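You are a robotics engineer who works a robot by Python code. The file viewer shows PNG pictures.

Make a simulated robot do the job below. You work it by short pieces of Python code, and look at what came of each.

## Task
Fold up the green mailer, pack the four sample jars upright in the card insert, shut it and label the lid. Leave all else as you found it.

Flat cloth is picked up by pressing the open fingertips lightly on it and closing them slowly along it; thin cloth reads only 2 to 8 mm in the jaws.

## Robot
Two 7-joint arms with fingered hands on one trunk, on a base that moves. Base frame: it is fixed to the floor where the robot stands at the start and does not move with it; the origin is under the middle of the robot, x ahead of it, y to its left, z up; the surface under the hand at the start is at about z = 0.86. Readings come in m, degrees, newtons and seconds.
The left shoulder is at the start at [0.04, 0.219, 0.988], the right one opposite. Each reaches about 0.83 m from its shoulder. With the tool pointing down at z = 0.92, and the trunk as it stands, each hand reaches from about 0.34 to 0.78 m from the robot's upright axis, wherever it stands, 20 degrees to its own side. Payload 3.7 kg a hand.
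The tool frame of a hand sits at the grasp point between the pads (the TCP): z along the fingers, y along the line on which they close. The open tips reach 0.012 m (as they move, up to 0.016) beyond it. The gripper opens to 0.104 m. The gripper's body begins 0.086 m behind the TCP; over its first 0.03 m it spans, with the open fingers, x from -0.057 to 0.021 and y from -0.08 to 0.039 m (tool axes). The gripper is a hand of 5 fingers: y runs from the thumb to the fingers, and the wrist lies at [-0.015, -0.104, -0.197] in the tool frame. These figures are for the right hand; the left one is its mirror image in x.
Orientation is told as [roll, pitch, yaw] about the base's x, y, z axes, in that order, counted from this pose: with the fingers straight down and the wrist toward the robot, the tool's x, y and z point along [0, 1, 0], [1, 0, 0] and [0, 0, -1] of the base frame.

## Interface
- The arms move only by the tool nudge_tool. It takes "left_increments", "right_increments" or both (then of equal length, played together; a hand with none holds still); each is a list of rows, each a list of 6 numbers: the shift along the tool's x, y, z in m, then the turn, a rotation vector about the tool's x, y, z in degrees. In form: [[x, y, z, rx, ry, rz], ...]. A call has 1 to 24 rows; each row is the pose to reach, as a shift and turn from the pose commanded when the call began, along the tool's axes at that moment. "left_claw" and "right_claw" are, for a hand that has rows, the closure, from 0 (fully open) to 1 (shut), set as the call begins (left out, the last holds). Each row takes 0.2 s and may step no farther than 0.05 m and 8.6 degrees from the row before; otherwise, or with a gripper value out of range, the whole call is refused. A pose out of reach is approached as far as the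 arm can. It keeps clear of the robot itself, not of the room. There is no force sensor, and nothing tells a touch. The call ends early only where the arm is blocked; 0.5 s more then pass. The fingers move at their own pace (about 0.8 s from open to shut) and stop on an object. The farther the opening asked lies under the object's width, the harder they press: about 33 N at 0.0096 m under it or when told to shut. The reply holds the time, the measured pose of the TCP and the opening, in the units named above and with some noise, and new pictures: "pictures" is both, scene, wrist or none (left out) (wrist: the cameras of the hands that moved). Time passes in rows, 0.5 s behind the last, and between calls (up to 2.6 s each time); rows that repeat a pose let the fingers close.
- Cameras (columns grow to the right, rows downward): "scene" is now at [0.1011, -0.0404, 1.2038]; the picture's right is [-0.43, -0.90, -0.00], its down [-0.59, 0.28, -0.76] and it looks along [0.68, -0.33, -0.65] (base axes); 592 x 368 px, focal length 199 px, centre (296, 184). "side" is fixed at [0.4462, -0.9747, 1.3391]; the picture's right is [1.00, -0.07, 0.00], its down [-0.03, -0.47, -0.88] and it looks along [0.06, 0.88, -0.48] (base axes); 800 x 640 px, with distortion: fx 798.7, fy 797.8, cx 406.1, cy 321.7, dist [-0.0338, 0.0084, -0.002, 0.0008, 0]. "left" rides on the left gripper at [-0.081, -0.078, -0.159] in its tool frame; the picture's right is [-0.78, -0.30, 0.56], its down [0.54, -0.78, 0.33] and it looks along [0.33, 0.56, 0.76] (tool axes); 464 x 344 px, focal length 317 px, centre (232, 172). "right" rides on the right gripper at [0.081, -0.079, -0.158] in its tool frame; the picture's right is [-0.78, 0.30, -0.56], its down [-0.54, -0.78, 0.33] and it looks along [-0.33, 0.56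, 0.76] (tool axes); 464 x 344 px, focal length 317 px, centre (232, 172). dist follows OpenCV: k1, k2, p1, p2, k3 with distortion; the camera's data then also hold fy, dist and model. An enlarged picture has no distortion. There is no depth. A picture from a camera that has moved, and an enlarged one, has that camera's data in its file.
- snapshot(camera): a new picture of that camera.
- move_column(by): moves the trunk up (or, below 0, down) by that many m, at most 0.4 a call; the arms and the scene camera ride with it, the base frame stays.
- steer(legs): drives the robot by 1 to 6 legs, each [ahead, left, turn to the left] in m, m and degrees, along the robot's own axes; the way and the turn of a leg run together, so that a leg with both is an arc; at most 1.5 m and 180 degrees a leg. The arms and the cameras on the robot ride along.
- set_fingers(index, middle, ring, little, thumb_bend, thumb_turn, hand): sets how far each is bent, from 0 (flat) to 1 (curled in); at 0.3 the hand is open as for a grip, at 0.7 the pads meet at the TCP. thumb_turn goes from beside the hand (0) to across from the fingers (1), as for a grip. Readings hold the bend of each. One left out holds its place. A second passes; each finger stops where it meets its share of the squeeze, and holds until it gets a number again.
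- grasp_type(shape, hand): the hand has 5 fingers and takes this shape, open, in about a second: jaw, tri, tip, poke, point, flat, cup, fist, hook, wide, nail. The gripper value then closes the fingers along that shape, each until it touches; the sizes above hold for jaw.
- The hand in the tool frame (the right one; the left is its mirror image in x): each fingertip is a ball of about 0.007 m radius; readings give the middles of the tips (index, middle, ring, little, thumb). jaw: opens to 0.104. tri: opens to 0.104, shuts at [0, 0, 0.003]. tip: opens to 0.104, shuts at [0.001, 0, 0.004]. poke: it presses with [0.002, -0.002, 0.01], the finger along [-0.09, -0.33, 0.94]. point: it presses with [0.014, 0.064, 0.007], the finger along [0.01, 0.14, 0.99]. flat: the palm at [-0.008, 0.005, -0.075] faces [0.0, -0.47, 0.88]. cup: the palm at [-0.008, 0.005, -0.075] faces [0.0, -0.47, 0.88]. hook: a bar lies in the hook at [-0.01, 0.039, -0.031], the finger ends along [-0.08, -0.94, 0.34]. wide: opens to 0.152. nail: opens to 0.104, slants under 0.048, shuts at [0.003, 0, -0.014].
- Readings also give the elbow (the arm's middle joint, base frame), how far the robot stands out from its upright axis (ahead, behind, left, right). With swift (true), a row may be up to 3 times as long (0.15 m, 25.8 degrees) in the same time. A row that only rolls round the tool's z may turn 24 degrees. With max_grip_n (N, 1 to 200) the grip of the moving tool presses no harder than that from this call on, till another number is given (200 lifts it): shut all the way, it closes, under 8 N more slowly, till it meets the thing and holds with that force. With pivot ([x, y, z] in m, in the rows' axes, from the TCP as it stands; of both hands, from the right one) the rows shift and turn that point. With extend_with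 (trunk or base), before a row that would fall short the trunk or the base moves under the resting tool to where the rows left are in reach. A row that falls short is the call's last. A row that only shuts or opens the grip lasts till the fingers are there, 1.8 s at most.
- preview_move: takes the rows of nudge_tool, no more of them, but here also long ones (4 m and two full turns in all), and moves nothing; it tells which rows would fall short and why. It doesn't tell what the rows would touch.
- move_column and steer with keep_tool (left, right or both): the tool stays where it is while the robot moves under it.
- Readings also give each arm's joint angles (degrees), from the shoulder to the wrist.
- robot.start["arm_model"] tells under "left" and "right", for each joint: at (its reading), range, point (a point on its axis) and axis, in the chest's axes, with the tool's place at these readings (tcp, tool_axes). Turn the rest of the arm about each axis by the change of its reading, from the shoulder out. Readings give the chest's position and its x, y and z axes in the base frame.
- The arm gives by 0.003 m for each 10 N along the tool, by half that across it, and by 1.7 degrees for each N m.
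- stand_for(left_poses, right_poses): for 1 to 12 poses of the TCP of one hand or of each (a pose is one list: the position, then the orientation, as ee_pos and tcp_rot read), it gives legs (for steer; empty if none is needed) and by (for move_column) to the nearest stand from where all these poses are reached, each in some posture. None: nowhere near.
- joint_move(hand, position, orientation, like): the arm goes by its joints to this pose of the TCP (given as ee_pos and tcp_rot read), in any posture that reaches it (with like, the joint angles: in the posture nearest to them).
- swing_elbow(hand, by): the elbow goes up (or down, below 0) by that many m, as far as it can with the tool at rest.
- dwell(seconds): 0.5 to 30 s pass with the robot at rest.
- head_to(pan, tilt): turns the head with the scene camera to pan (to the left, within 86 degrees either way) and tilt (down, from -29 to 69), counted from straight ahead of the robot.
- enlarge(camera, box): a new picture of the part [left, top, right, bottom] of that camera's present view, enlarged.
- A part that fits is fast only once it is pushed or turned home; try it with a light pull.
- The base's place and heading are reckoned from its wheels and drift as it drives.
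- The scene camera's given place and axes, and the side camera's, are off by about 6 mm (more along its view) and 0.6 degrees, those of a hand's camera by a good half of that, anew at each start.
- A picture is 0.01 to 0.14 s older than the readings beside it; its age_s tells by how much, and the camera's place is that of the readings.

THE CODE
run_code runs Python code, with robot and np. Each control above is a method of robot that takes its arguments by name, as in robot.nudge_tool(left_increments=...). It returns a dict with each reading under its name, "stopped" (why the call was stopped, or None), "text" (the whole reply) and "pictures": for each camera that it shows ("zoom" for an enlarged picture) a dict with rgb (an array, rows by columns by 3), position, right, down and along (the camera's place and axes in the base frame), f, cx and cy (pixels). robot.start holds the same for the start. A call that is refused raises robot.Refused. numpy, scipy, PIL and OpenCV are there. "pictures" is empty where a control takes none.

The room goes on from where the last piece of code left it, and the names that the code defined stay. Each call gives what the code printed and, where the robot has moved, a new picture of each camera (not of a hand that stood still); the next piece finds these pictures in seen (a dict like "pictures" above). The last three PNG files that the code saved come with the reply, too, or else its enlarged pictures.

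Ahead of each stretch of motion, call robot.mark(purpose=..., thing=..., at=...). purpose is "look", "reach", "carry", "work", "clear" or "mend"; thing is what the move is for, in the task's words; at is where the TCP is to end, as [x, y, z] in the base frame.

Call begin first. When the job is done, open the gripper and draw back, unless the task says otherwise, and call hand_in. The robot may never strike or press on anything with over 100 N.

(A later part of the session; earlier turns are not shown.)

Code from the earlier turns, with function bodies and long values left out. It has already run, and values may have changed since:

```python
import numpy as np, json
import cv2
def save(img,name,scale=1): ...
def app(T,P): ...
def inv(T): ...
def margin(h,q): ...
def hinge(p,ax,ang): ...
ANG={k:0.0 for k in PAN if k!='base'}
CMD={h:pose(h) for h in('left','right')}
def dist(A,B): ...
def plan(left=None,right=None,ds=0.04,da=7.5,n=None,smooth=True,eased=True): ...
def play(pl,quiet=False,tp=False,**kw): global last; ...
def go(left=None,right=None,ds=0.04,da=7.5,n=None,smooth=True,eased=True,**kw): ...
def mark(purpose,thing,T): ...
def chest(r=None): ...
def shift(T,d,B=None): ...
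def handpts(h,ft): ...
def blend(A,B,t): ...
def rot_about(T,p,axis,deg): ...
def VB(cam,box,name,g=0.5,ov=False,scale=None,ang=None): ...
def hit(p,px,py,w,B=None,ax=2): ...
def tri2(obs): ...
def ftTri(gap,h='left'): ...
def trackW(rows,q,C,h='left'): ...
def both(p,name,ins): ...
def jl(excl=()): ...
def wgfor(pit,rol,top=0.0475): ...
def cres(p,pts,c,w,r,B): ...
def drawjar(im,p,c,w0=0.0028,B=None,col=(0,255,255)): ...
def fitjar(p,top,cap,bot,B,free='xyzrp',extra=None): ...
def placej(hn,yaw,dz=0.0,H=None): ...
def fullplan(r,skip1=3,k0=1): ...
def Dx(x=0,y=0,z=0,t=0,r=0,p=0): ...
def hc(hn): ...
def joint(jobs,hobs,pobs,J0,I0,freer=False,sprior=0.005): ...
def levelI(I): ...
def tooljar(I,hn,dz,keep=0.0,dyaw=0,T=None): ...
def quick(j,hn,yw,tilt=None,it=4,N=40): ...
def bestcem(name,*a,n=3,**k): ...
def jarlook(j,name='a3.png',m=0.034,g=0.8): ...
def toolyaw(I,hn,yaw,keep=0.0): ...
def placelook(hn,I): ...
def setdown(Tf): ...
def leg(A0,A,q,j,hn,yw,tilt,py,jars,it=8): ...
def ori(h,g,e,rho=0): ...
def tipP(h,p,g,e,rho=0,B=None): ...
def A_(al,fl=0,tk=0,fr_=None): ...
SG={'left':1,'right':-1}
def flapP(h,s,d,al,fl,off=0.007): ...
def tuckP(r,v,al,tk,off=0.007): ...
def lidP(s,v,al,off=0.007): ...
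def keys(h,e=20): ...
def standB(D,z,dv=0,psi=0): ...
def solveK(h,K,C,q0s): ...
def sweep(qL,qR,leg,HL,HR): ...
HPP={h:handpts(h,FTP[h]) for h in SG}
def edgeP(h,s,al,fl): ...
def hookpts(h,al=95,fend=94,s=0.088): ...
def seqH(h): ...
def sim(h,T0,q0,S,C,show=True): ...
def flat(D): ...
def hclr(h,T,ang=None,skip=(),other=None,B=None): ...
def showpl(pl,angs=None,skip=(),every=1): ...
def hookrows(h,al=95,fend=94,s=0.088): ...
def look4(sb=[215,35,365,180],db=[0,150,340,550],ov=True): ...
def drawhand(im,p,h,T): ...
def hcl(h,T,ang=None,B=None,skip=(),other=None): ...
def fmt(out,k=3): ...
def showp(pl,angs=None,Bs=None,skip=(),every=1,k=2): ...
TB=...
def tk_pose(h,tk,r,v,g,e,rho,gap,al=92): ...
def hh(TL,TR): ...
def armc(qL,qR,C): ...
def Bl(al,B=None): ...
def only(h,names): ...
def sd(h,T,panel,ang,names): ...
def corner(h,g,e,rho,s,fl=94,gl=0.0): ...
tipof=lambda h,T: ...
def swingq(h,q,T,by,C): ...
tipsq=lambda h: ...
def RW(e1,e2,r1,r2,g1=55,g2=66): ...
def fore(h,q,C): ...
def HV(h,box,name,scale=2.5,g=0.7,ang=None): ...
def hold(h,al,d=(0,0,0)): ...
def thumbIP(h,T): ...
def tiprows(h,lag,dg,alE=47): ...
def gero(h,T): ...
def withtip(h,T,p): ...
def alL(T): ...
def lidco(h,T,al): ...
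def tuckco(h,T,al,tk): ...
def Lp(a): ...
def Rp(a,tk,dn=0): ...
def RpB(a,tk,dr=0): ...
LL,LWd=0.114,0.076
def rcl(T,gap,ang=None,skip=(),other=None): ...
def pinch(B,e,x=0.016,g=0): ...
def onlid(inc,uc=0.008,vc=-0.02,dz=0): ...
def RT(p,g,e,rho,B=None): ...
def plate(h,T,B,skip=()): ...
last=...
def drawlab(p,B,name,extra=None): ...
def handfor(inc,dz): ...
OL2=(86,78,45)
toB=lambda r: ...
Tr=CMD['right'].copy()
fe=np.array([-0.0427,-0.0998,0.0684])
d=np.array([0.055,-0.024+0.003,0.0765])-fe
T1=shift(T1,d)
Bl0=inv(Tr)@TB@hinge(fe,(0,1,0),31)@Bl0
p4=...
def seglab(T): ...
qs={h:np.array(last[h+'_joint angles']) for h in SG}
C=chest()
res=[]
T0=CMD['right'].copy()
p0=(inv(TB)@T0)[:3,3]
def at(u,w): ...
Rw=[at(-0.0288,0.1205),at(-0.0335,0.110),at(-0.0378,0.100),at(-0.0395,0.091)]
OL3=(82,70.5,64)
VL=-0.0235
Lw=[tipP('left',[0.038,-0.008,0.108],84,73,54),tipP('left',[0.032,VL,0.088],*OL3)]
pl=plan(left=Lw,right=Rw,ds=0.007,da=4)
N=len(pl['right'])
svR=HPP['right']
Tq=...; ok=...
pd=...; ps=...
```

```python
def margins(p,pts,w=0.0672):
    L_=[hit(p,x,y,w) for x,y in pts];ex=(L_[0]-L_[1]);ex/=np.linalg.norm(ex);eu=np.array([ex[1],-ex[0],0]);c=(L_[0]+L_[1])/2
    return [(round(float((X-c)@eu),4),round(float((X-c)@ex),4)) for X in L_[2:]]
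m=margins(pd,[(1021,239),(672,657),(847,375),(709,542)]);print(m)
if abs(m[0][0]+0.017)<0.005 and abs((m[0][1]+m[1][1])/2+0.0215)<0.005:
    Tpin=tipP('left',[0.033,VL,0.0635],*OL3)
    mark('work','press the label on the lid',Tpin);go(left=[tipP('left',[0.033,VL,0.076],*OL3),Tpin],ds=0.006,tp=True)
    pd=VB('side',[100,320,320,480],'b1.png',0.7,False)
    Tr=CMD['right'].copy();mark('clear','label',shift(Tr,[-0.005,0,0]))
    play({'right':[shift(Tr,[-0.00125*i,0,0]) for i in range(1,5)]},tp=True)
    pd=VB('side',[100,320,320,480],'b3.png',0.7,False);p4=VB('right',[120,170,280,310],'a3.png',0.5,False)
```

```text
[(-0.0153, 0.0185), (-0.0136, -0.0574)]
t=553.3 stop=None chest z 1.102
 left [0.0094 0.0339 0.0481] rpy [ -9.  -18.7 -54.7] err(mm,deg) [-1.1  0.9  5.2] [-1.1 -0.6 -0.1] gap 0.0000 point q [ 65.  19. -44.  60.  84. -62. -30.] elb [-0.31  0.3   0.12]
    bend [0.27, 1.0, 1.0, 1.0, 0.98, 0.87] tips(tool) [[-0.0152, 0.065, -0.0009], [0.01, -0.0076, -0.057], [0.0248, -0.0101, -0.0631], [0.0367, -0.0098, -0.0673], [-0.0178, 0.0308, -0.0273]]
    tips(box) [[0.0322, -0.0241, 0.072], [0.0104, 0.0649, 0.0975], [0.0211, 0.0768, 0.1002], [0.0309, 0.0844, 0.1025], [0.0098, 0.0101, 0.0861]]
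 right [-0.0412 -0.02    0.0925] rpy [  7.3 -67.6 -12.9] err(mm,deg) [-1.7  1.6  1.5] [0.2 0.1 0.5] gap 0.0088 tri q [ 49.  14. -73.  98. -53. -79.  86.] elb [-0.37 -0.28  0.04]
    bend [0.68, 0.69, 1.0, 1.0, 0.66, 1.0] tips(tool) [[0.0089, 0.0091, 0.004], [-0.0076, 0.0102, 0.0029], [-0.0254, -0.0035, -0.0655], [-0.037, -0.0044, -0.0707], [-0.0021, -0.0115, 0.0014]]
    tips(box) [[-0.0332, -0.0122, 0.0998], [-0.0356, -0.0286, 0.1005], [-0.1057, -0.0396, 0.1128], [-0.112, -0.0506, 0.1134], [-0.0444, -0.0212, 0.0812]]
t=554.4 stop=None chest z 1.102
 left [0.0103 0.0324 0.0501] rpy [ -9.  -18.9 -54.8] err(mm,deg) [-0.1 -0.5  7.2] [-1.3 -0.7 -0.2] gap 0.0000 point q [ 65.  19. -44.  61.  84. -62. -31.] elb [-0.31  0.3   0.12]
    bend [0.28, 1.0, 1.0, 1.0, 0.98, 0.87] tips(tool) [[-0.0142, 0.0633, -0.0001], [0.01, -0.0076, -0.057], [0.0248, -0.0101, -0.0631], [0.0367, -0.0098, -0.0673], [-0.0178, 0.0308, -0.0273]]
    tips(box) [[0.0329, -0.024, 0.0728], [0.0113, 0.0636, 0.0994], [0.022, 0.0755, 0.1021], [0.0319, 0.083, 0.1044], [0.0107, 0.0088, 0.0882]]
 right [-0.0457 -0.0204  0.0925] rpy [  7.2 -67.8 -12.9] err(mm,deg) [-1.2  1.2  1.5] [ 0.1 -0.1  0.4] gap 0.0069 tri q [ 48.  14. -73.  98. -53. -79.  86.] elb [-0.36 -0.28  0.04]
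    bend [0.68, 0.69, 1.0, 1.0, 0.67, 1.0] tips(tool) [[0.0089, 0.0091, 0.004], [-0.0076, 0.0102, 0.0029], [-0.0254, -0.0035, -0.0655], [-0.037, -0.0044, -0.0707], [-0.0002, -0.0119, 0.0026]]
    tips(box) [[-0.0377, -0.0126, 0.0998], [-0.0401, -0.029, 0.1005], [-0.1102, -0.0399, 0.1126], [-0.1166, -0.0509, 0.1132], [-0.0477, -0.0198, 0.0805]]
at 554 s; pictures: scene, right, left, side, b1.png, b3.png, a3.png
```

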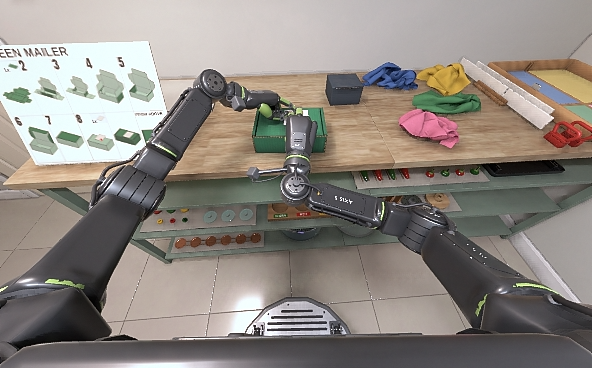

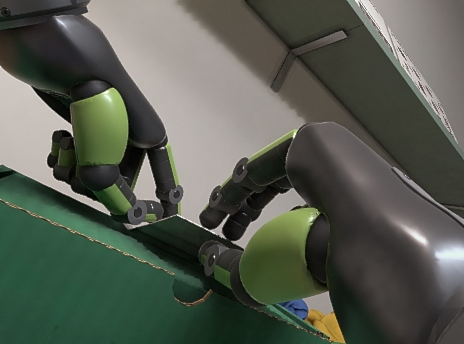

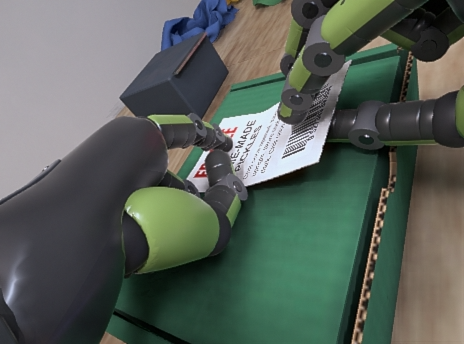

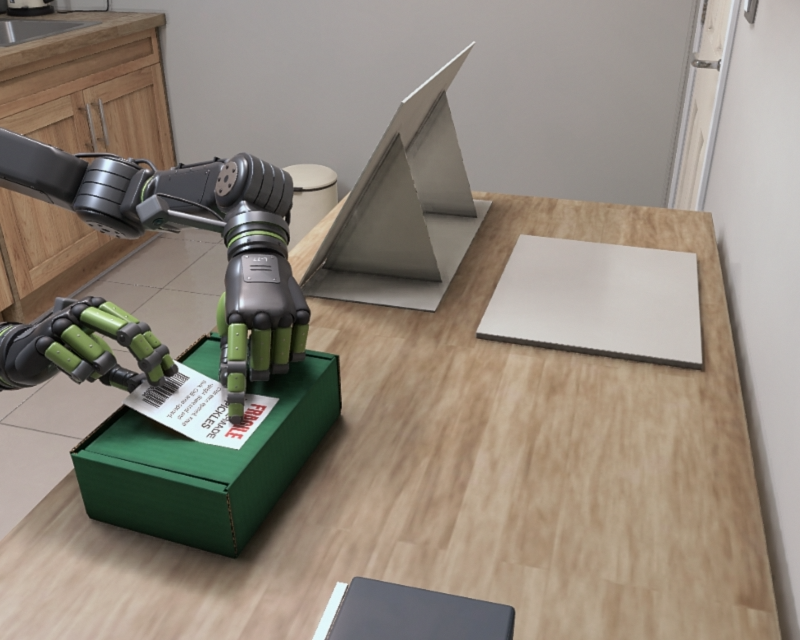

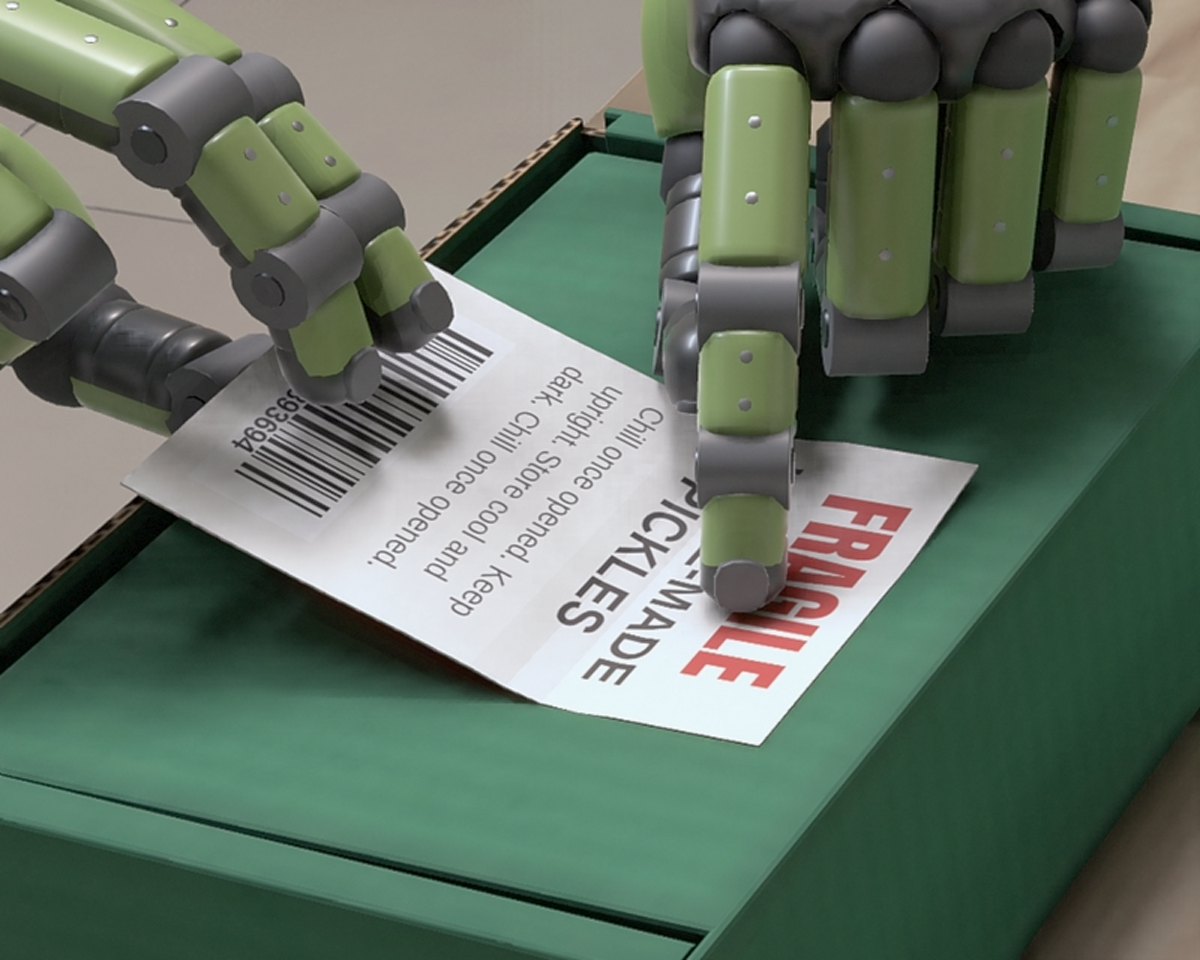

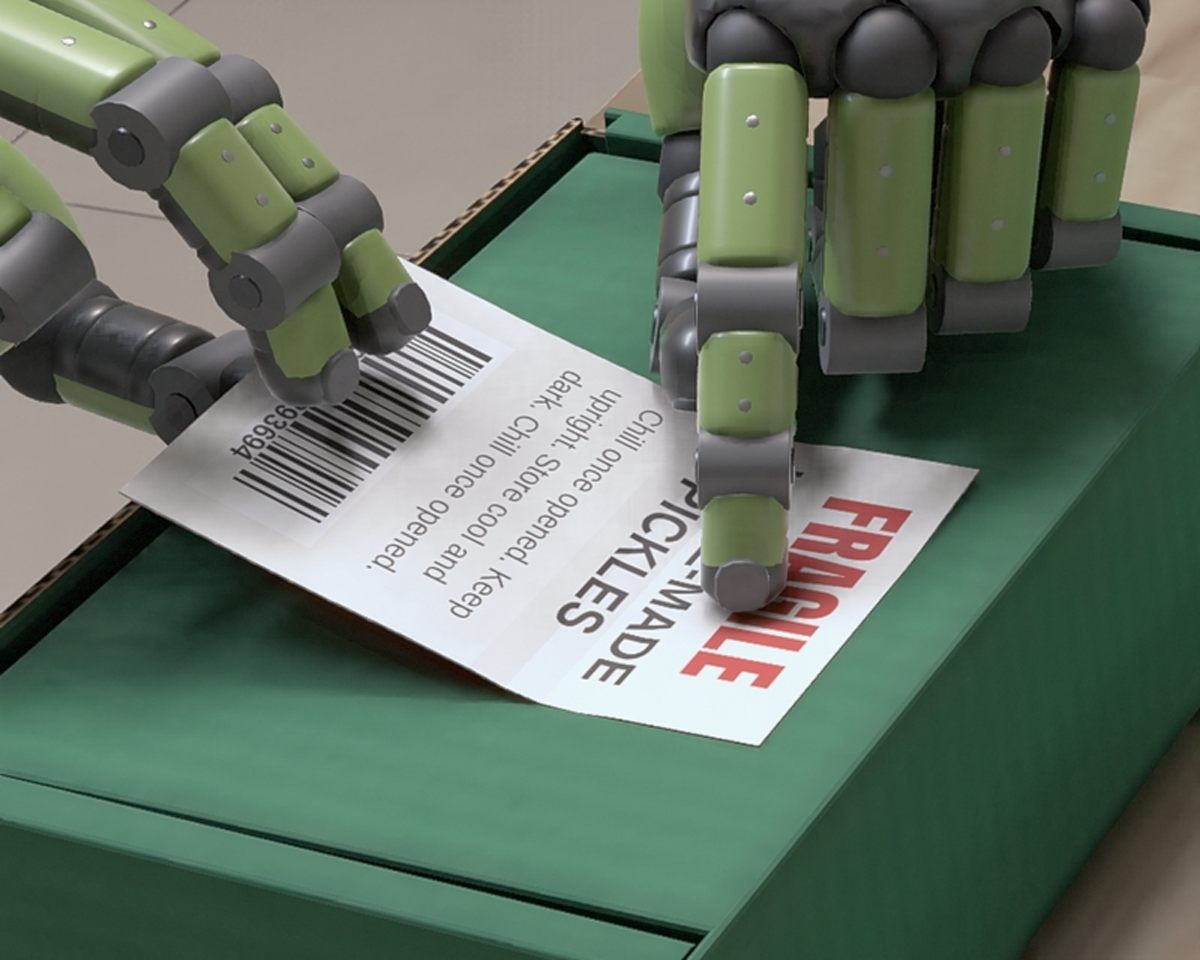

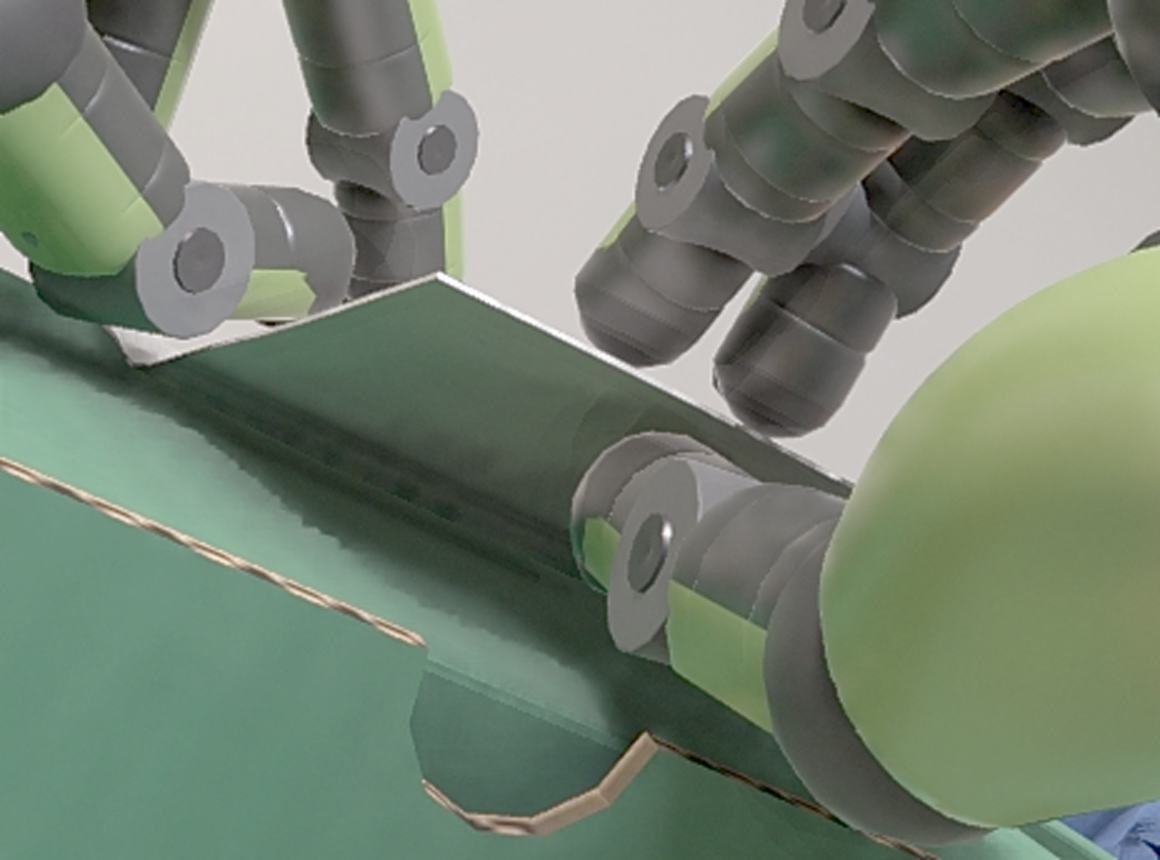

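```python
Tr=CMD['right'].copy();Rw=[shift(Tr,[-0.008,0,0]),shift(Tr,[-0.018,0,0]),shift(Tr,[-0.032,0,0.002])]
mark('clear','label',Rw[-1]);go(right=Rw,ds=0.005,tp=False)
pd=VB('side',[100,320,320,480],'b3.png',0.7,False);p4=VB('right',[80,150,300,330],'a3.png',0.5,False);p3=VB('left',[170,50,400,230],'a.png',0.7,False)
```

```text
t=556.6 stop=None chest z 1.102
 left [0.01   0.0319 0.0503] rpy [ -9.  -18.9 -54.9] err(mm,deg) [-0.5 -1.   7.4] [-1.3 -0.7 -0.3] gap 0.0963 point q [ 65.  19. -44.  60.  84. -62. -31.] elb [-0.31  0.3   0.12]
 right [-0.0801 -0.0184  0.0944] rpy [  7.1 -67.7 -13. ] err(mm,deg) [-3.6  3.2  1.4] [0.1 0.  0.2] gap 0.0082 tri q [ 46.  15. -75. 105. -54. -84.  83.] elb [-0.37 -0.29  0.03]
at 557 s; pictures: scene, right, left, side, b3.png, a3.png, a.png
```

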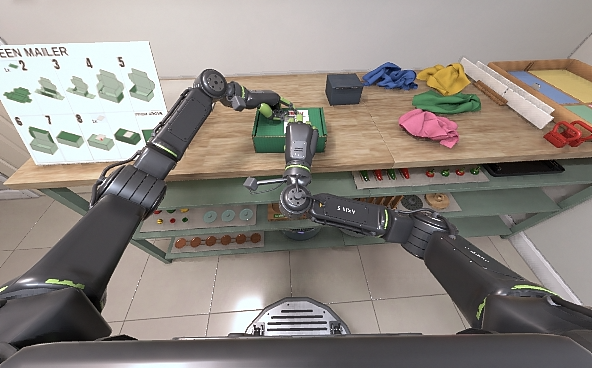

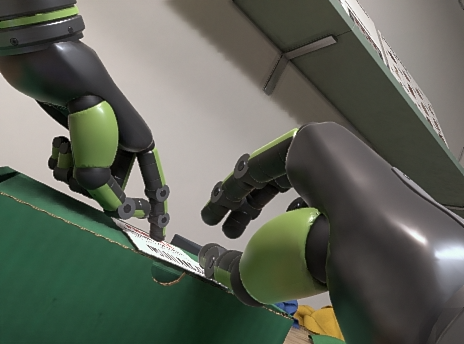

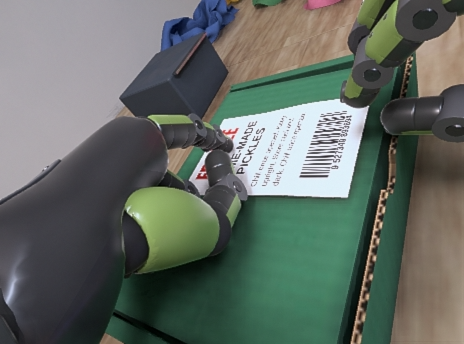

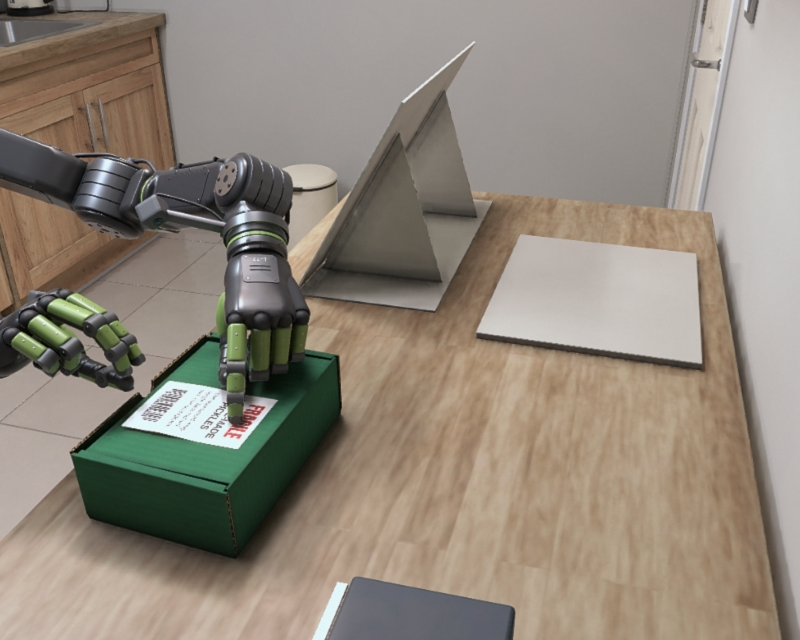

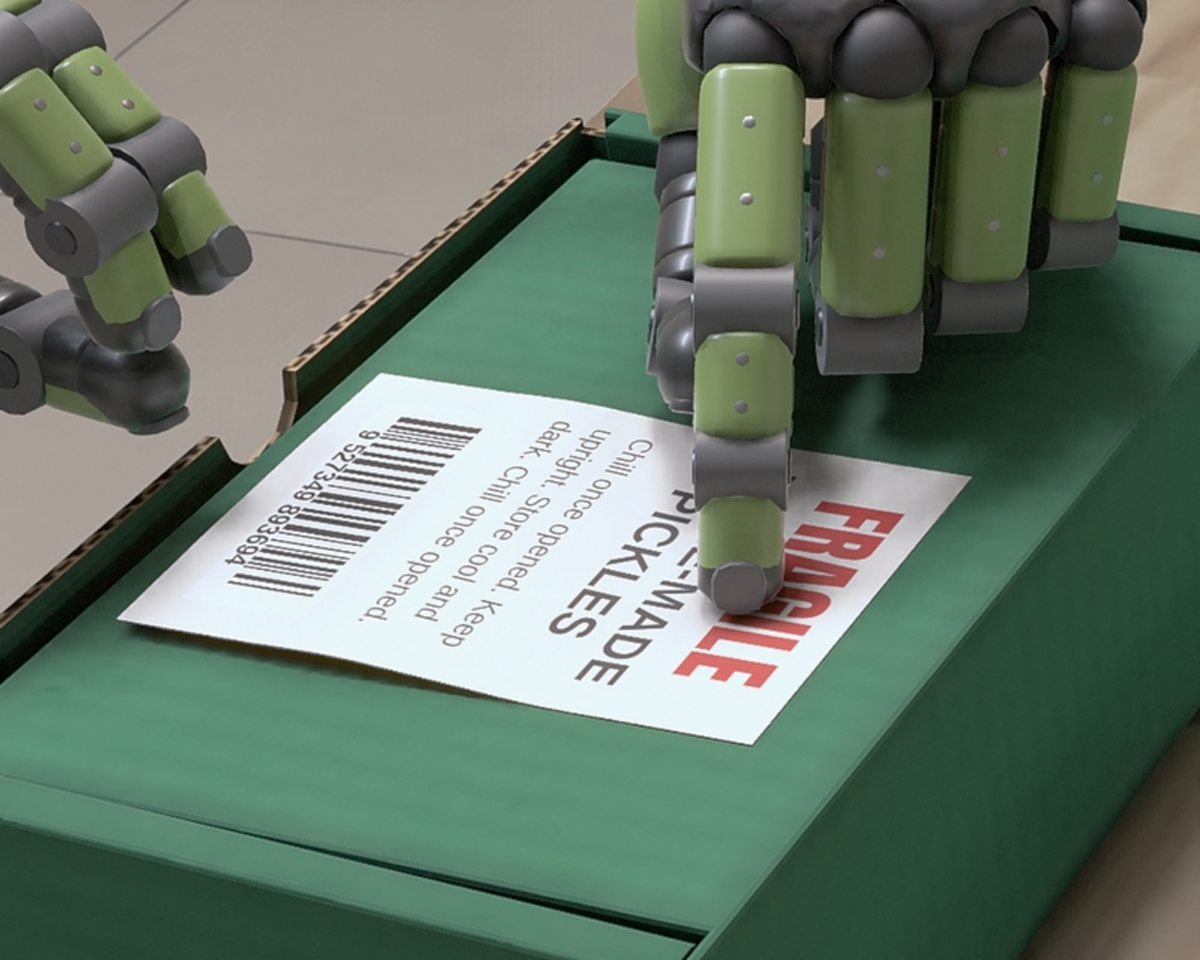

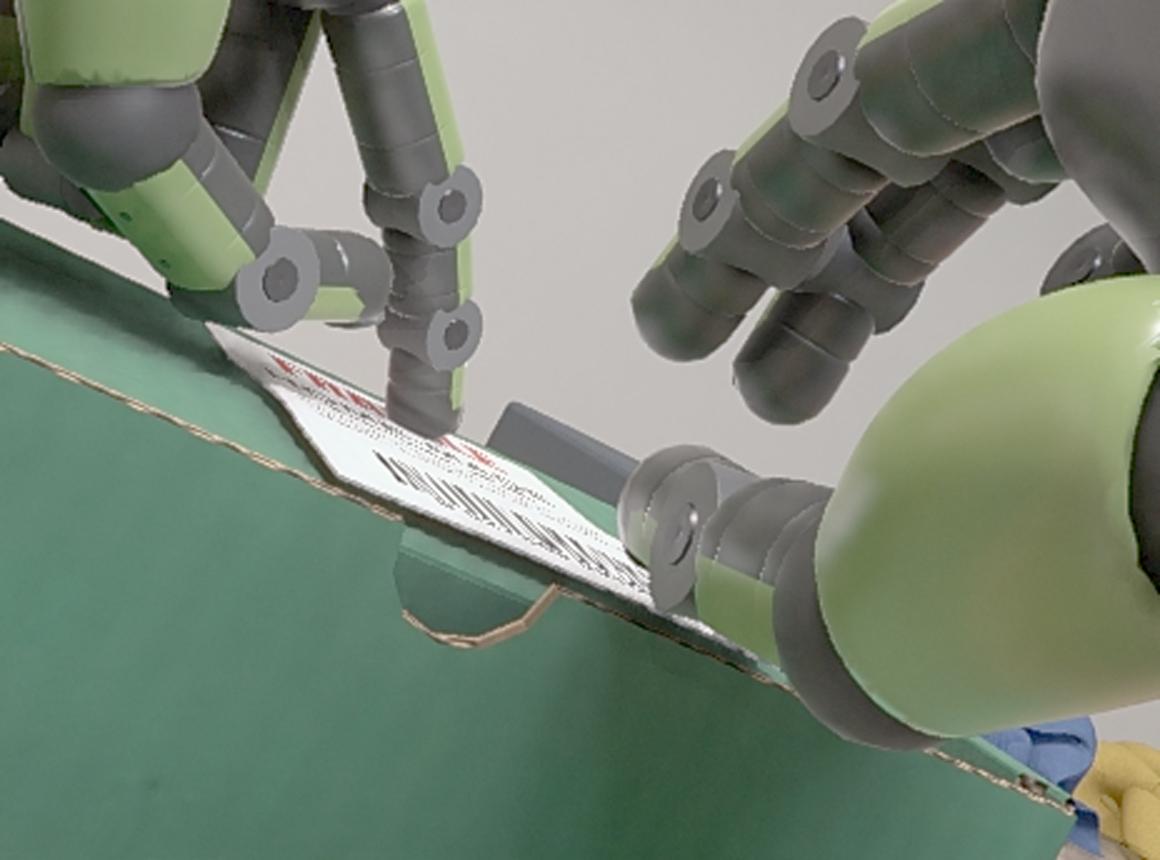

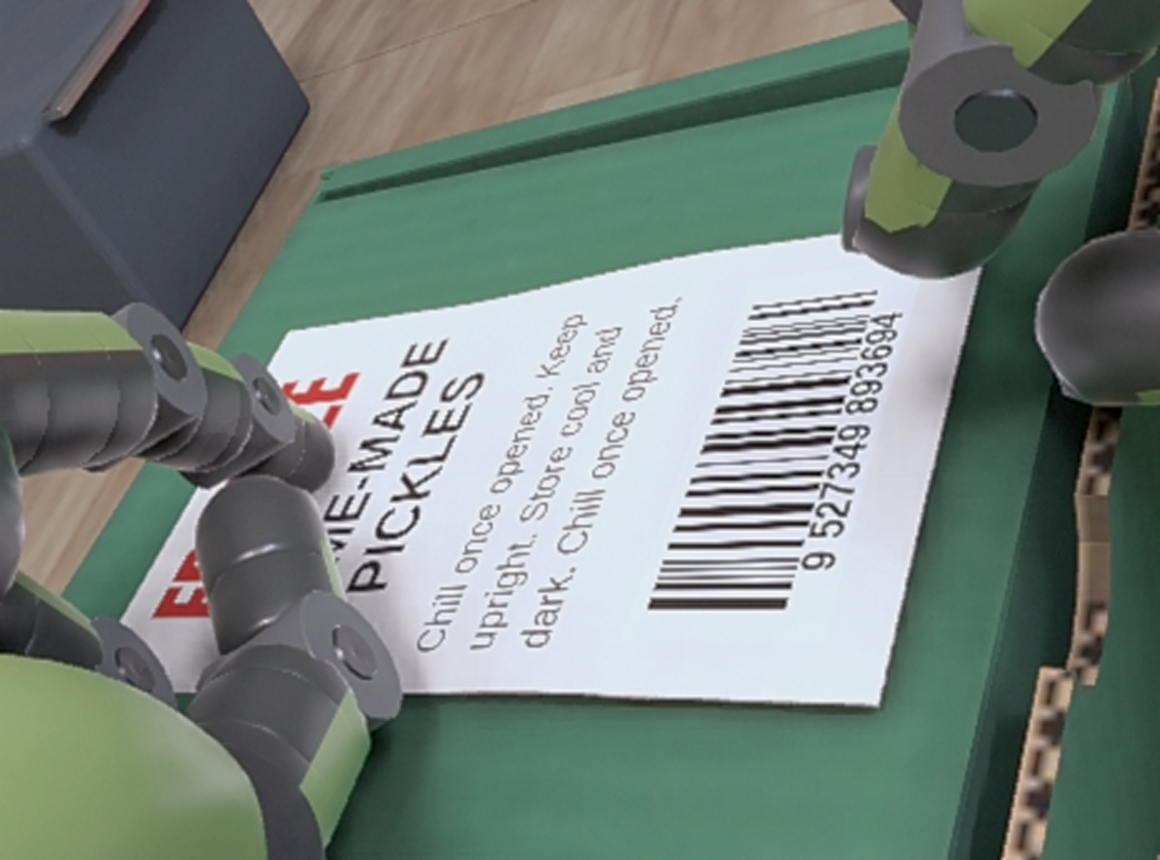

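```python
import os
im=cv2.imread('/workdir/runs/start0/b1.png') if os.path.exists('/workdir/runs/start0/b1.png') else cv2.imread('b1.png')
def edge(im,A,B,n=24,hw=14):
    A=np.array(A,float);B=np.array(B,float);d=(B-A)/np.linalg.norm(B-A);nn=np.array([d[1],-d[0]]);out=[]
    from scipy.ndimage import map_coordinates
    red=im[...,2].astype(float)
    for t in np.linspace(0.04,0.96,n):
        s=np.arange(-hw,hw,0.25);X=A+(B-A)*t+s[:,None]*nn;v=map_coordinates(red,[X[:,1],X[:,0]],order=1);g=np.abs(np.convolve(v,[1,1,1,0,-1,-1,-1],'same'));g[:4]=0;g[-4:]=0;out.append(s[g.argmax()])
    return np.round(out,1)
print('far edge, pinned',edge(im,(977,466),(760,745)))
im2=cv2.imread('/workdir/runs/start0/b3.png') if os.path.exists('/workdir/runs/start0/b3.png') else cv2.imread('b3.png')
print('far edge now',edge(im2,(971,477),(753,744)));print('right edge now',edge(im2,(118,619),(753,744),36));print('near edge now',edge(im2,(381,374),(118,619)))
print(margins(pd,[(1200+ (1021/ (1200/320)+50-320)*1200/220, ((239/(960/256))+290-12-320+0)*0+0)]*2) if False else '')
pd=VB('side',[50,290,370,570],'b2.png',0.7,False)
```

```text
far edge, pinned [ 1.5  2.2  3.8  3.8  4.5  4.8  5.8  6.2  6.5  5.8  5.2  4.8  4.2  4.   3.5  3.   2.8  2.2  1.8  1.2  0.8  0.5  0.  -0.5]
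far edge now [ 0.2  0.2  0.5  0.2  0.   0.   0.   0.   0.  -0.2 -0.2 -0.2 -0.2 -0.5 -0.5 -0.2 -0.2 -0.5 -0.8 -0.2 -0.5 -0.8 -0.8 -0.8]
right edge now [ 0.2  0.5  0.8  1.2  1.8  2.   2.2  3.2  4.   4.5  4.8  5.   5.   4.2  3.8  3.   2.   0.8  0.8 -0.8 -1.8 -2.8 -3.2 -3.8 -3.8 -4.2 -3.8 -3.5 -2.8 -3.  -2.8 -2.5 -2.  -1.8 -1.5 -1.2]
near edge now [-2.  -2.5 -2.5 -3.  -3.2 -3.5 -4.  -4.  -4.2 -4.  -4.2 -4.2 -4.  -4.2 -4.5 -4.5 -4.2 -4.  -3.8 -3.2 -3.2 -3.  -2.5 -2.5]
at 557 s; pictures: b2.png
```

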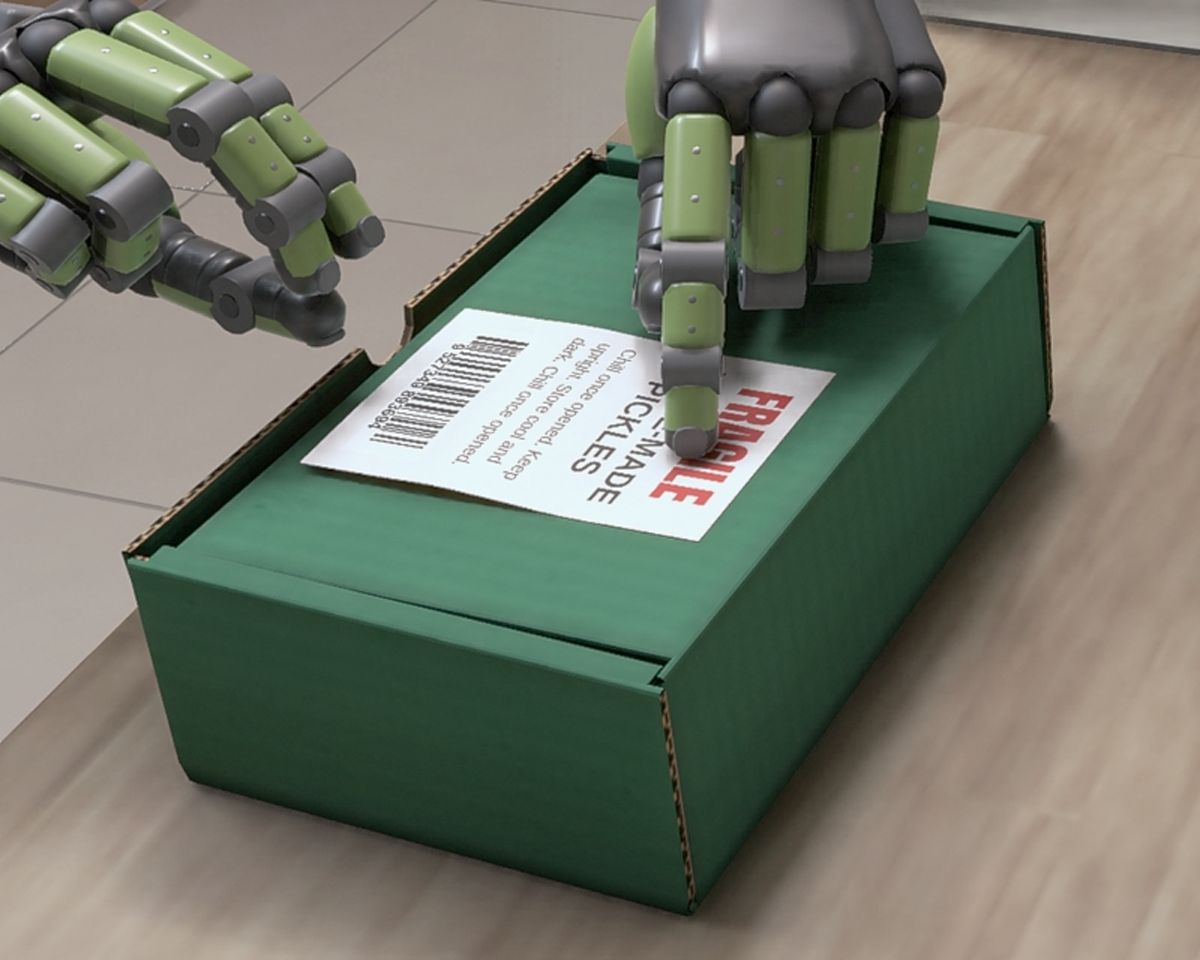

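```python
m=margins(pd,[(1021,239),(672,657),(835,374),(698,541),(301,462),(464,308)]);print(m)
Lc=np.array([hit(pd,x,y,w) for x,y,w in[(835,374,0.067),(698,541,0.067),(301,462,0.066),(464,308,0.066)]]);print(np.round(Lc,4))
def lab(a,b):  # a: 0 far..1 near, b: 0 left..1 right
    return ((1-a)*((1-b)*Lc[0]+b*Lc[1])+a*((1-b)*Lc[3]+b*Lc[2]))[:2]
OL4=(85,76,50)
order=[(1,1),(2,1),(2,2),(1,2),(0,2),(0,0),(1,0),(2,0)]
WP=[0.0645,0.063,0.0615]
def hop(Tprev,i,j,first=False):
    p=lab((i+0.5)/3,(j+0.5)/3)+[0.001,0];q=tipof('left',Tprev);Tn=lambda w: tipP('left',[p[0],p[1],w],*OL4)
    up=shift(Tprev,[0,0,0.0775-q[2]]);far=np.linalg.norm(p-q[:2])>0.045 or first
    mid=[shift(blend(up,Tn(0.0775),t),[0,0,0.006]) for t in((0.3,0.7) if far else(0.5,))]
    return [up]+mid+[Tn(0.079),Tn(0.070),Tn(WP[i])]
calls=[];Tp=CMD['left']
for grp in(order[:3],order[3:6],order[6:]):
    rows=[]
    for k,(i,j) in enumerate(grp):
        rows+=hop(Tp,i,j,(i,j)==order[0]);Tp=rows[-1]
        if k<len(grp)-1: rows+=[Tp]
    calls.append(rows)
print([len(c) for c in calls],max(dist(a,b)[1] for c in calls for a,b in zip(c[:-1],c[1:])))
RREST=RT([-0.15,-0.22,0.17],8,30,80,TB)
plR=plan(right=[shift(CMD['right'],[-0.03,-0.02,0.02]),RT([-0.14,-0.12,0.15],2,27,84,TB),RREST],ds=0.028,da=6)['right'];print(len(plR))
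plR=plR+[plR[-1]]*(len(calls[0])-len(plR))
qs={h:np.array(last[h+'_joint angles']) for h in SG};C=chest();QR=trackW(plR,qs['right'],C,'right');print('R mg',[round(margin('right',q).min()) for q in QR][:11],np.round(QR[-1]))
allL=sum(calls,[]);QL=trackW(allL,qs['left'],C,'left');print('L mg',round(min(margin('left',q).min() for q in QL)),np.round(abs(QL[:,5]).min()))
svR=HPP['right'];HPP['right']=handpts('right',ftTri(0.01,'right'));ANG.update(A_(-1.5,87,85))
for k,T in enumerate(allL):
    if tipof('left',T)[2]<0.066: print(k,np.round(tipof('left',T),4),fmt(hcl('left',shift(T,[0,0,0.0045]),None,None,['index3','index2'],('right',plR[min(k,len(plR)-1)])),3))
print([round(1e3*hcl('left',a,None,None,(),('right',b))['HAND'][0]) for a,b in zip(calls[0],plR)]);HPP['right']=svR
```

```text
[(-0.0185, 0.0178), (-0.0163, -0.0579), (-0.1284, -0.0631), (-0.1311, 0.0124)]
[[ 0.0528  0.017   0.067 ]
 [ 0.0528 -0.0588  0.067 ]
 [-0.0605 -0.0596  0.066 ]
 [-0.061   0.0162  0.066 ]]
[18, 18, 11] 4.973883632139156
10
R mg [31, 29, 23, 16, 10, 7, 4, 2, 2, 2, 2] [ 42.  67. -53. 142. -21. -64.  93.]
L mg 41 62.0
5 [-0.003  -0.0213  0.063 ] lid:thumb2+12 tuck:thumb2+22 jar:index3+23
6 [-0.003  -0.0213  0.063 ] lid:thumb2+12 tuck:thumb2+22 jar:index3+23
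11 [-0.0408 -0.0216  0.0615] fw:thumb2+9 lid:ring1+13 jar:index3+16
12 [-0.0408 -0.0216  0.0615] fw:thumb2+9 lid:ring1+13 jar:index3+16
17 [-0.0407 -0.0468  0.0615] jar:index3+9 fw:thumb2+11 lid:ring1+13
22 [-0.0029 -0.0466  0.063 ] jar:index3+12 lid:thumb2+12 tuck:thumb2+22
23 [-0.0029 -0.0466  0.063 ] jar:index3+12 lid:thumb2+12 tuck:thumb2+22
28 [ 0.0349 -0.0463  0.0645] jar:index3+12 lid:thumb2+13 bw:little1+37
29 [ 0.0349 -0.0463  0.0645] jar:index3+12 lid:thumb2+13 bw:little1+37
35 [0.0349 0.0042 0.0645] lid:thumb2+13 stL:ring2+19 lfL:ring2+21
40 [-0.003  0.004  0.063] lid:thumb2+12 stL:ring2+18 lfL:ring2+20
41 [-0.003  0.004  0.063] lid:thumb2+12 stL:ring2+18 lfL:ring2+20
46 [-0.0409  0.0037  0.0615] fw:thumb2+9 lid:ring1+13 tuck:middle1+16
[79, 91, 100, 116, 145, 170, 195, 214, 220, 221, 225, 225, 225, 222, 209, 201, 204, 205]
at 557 s; pictures: none, as the robot has not moved
```

```python
RREST=RT([-0.075,-0.245,0.185],8,32,80,TB)
plR=plan(right=[shift(CMD['right'],[-0.015,-0.03,0.032]),RT([-0.09,-0.13,0.16],2,28,84,TB),RREST],ds=0.028,da=6)['right'];print(len(plR))
plR=plR+[plR[-1]]*(len(calls[0])-len(plR))
QR=trackW(plR,qs['right'],C,'right');mg=min(margin('right',q).min() for q in QR);print(round(mg),np.round(QR[-1]))
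svR=HPP['right'];HPP['right']=handpts('right',ftTri(0.01,'right'));hd=[round(1e3*hcl('left',a,None,None,(),('right',b))['HAND'][0]) for a,b in zip(calls[0],plR)];HPP['right']=svR;print(hd)
if mg>10 and min(hd)>25:
    mark('work','press the label on the lid',calls[0][-1]);play({'left':calls[0],'right':plR})
    pd=VB('side',[100,320,320,480],'b3.png',0.7,False);ps=VB('scene',[245,80,335,160],'b2.png',0.8,False)
```

```text
11
15 [ 50.  63. -51. 127. -10. -53.  88.]
[76, 82, 85, 99, 124, 138, 157, 179, 194, 206, 215, 215, 215, 215, 204, 191, 191, 191]
t=561.4 stop=None chest z 1.103
 left [-0.0774  0.005   0.053 ] rpy [ -9.4 -11.5 -44. ] err(mm,deg) [-2.8 -0.9  5. ] [-0.8 -0.4  0.1] gap 0.0000 point q [ 62.  27. -51.  92.  65. -64.  10.] elb [-0.33  0.34  0.12]
 right [-0.0767 -0.2417  0.1861] rpy [ 15.5 -56.9 -10.1] err(mm,deg) [-1.7  3.3  1.1] [-0.1 -0.3  0.3] gap 0.0082 tri q [ 50.  62. -51. 127. -10. -54.  87.] elb [-0.47 -0.5   0.15]
at 561 s; pictures: scene, right, left, side, b3.png, b2.png
```

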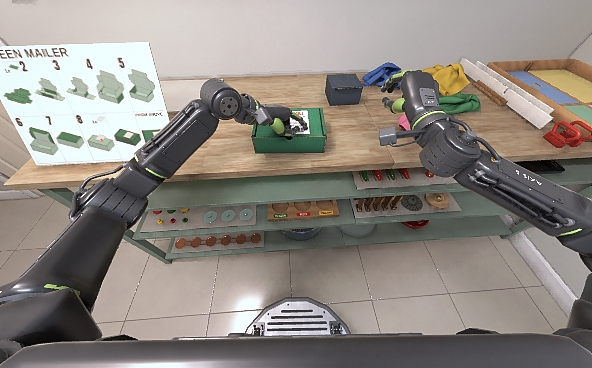

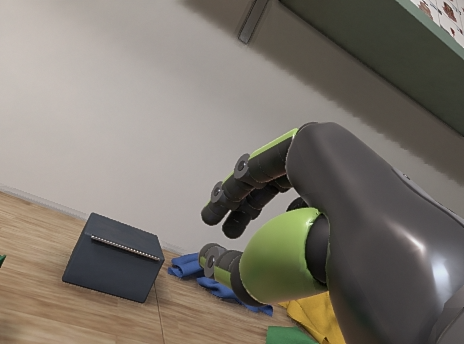

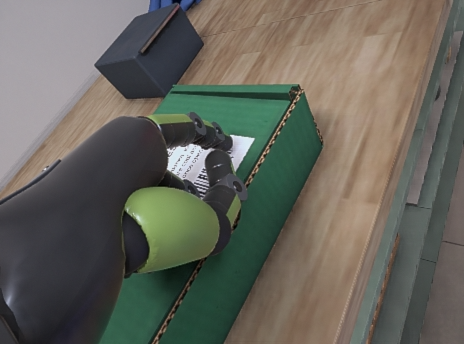

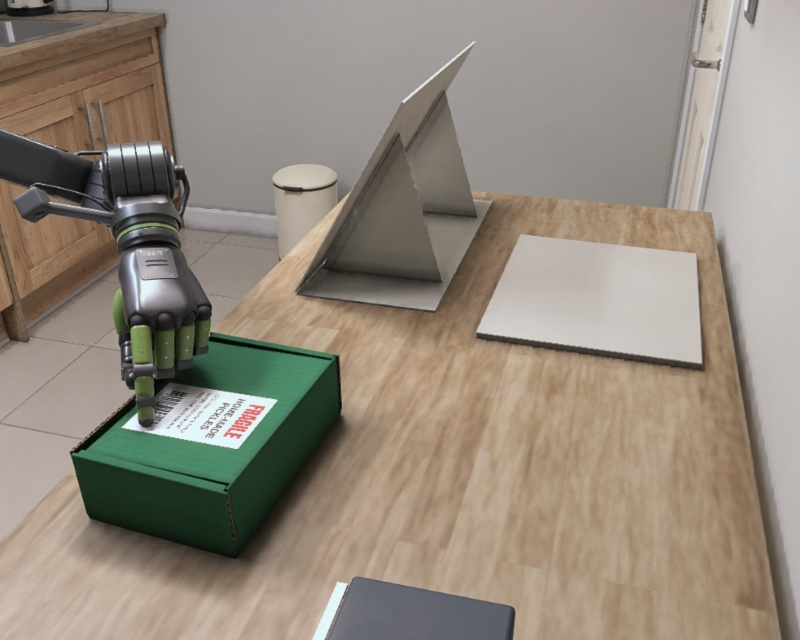

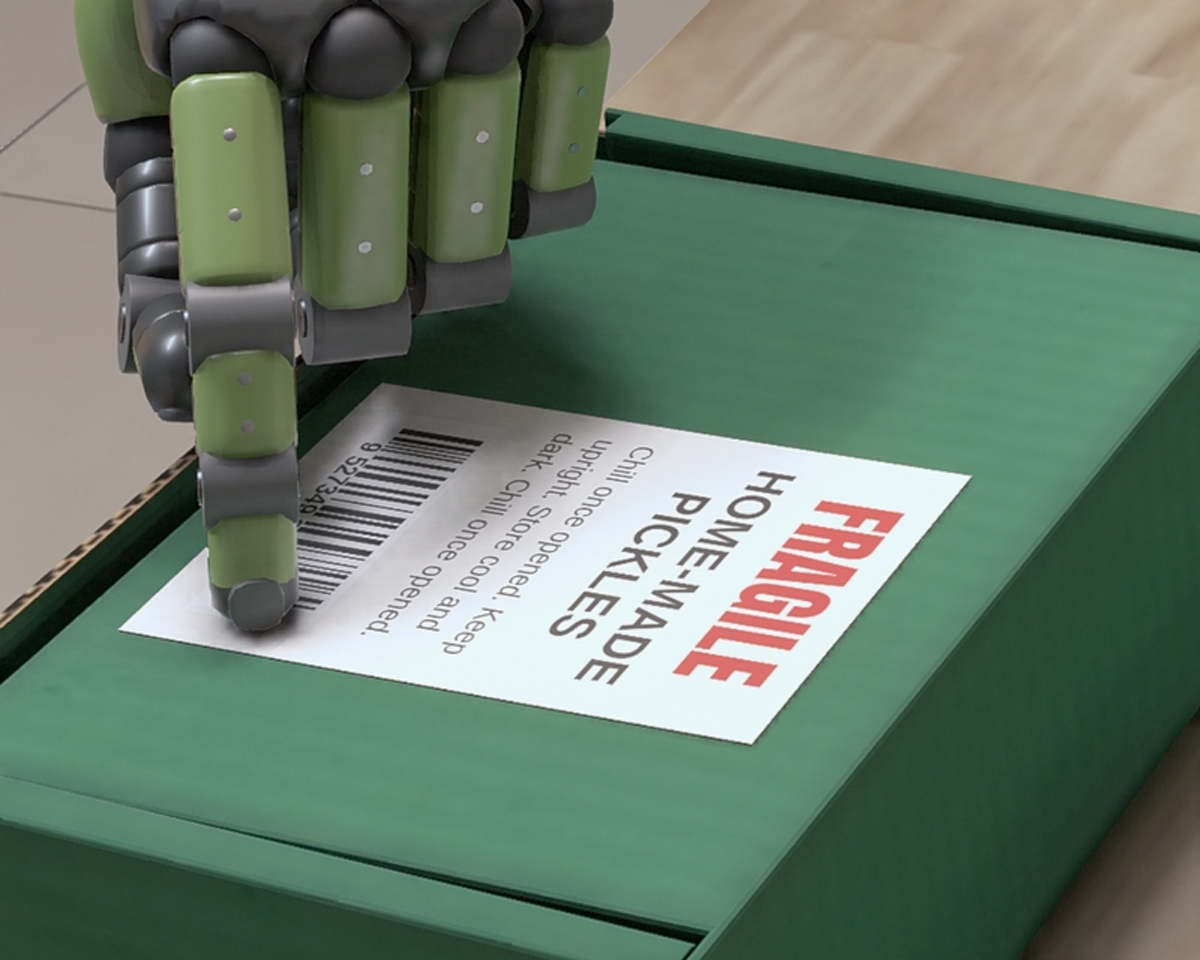

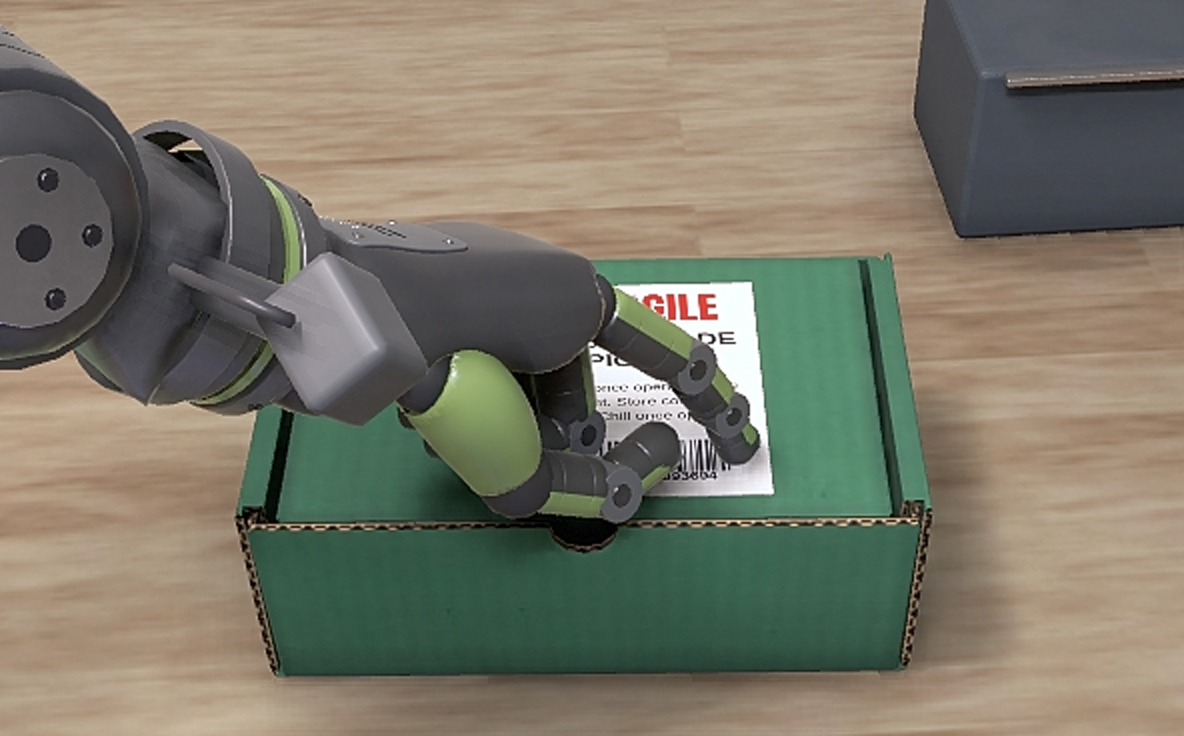

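```python
mark('work','press the label on the lid',calls[1][-1]);play({'left':calls[1],'right':[CMD['right']]*len(calls[1])},right_claw=0.0)
mark('work','press the label on the lid',calls[2][-1]);play({'left':calls[2]})
pd=VB('side',[100,320,320,480],'b3.png',0.7,False)
```

```text
t=565.5 stop=None chest z 1.102
 left [0.0009 0.0559 0.0577] rpy [ -9.4 -11.6 -43.9] err(mm,deg) [-0.1 -1.1  6.7] [-0.8 -0.5  0.2] gap 0.0000 point q [ 67.  24. -48.  70.  75. -64. -10.] elb [-0.31  0.32  0.14]
 right [-0.0758 -0.2402  0.1867] rpy [ 15.5 -56.9 -10.1] err(mm,deg) [-0.8  4.8  1.7] [-0.1 -0.3  0.3] gap 0.1029 tri q [ 50.  62. -51. 127. -10. -54.  87.] elb [-0.47 -0.5   0.15]
t=568.1 stop=None chest z 1.101
 left [-0.0764  0.0563  0.0528] rpy [ -9.3 -11.6 -44. ] err(mm,deg) [-1.6 -0.2  4.8] [-0.8 -0.5  0.1] gap 0.0000 point q [ 60.  33. -48.  93.  70. -64.   5.] elb [-0.35  0.38  0.11]
 right [-0.076  -0.2398  0.1871] rpy [ 15.5 -56.8 -10.1] err(mm,deg) [-1.   5.2  2.1] [-0.  -0.2  0.3] gap 0.1029 tri q [ 50.  62. -51. 127. -10. -54.  87.] elb [-0.47 -0.5   0.15]
at 568 s; pictures: scene, right, left, side, b3.png
```

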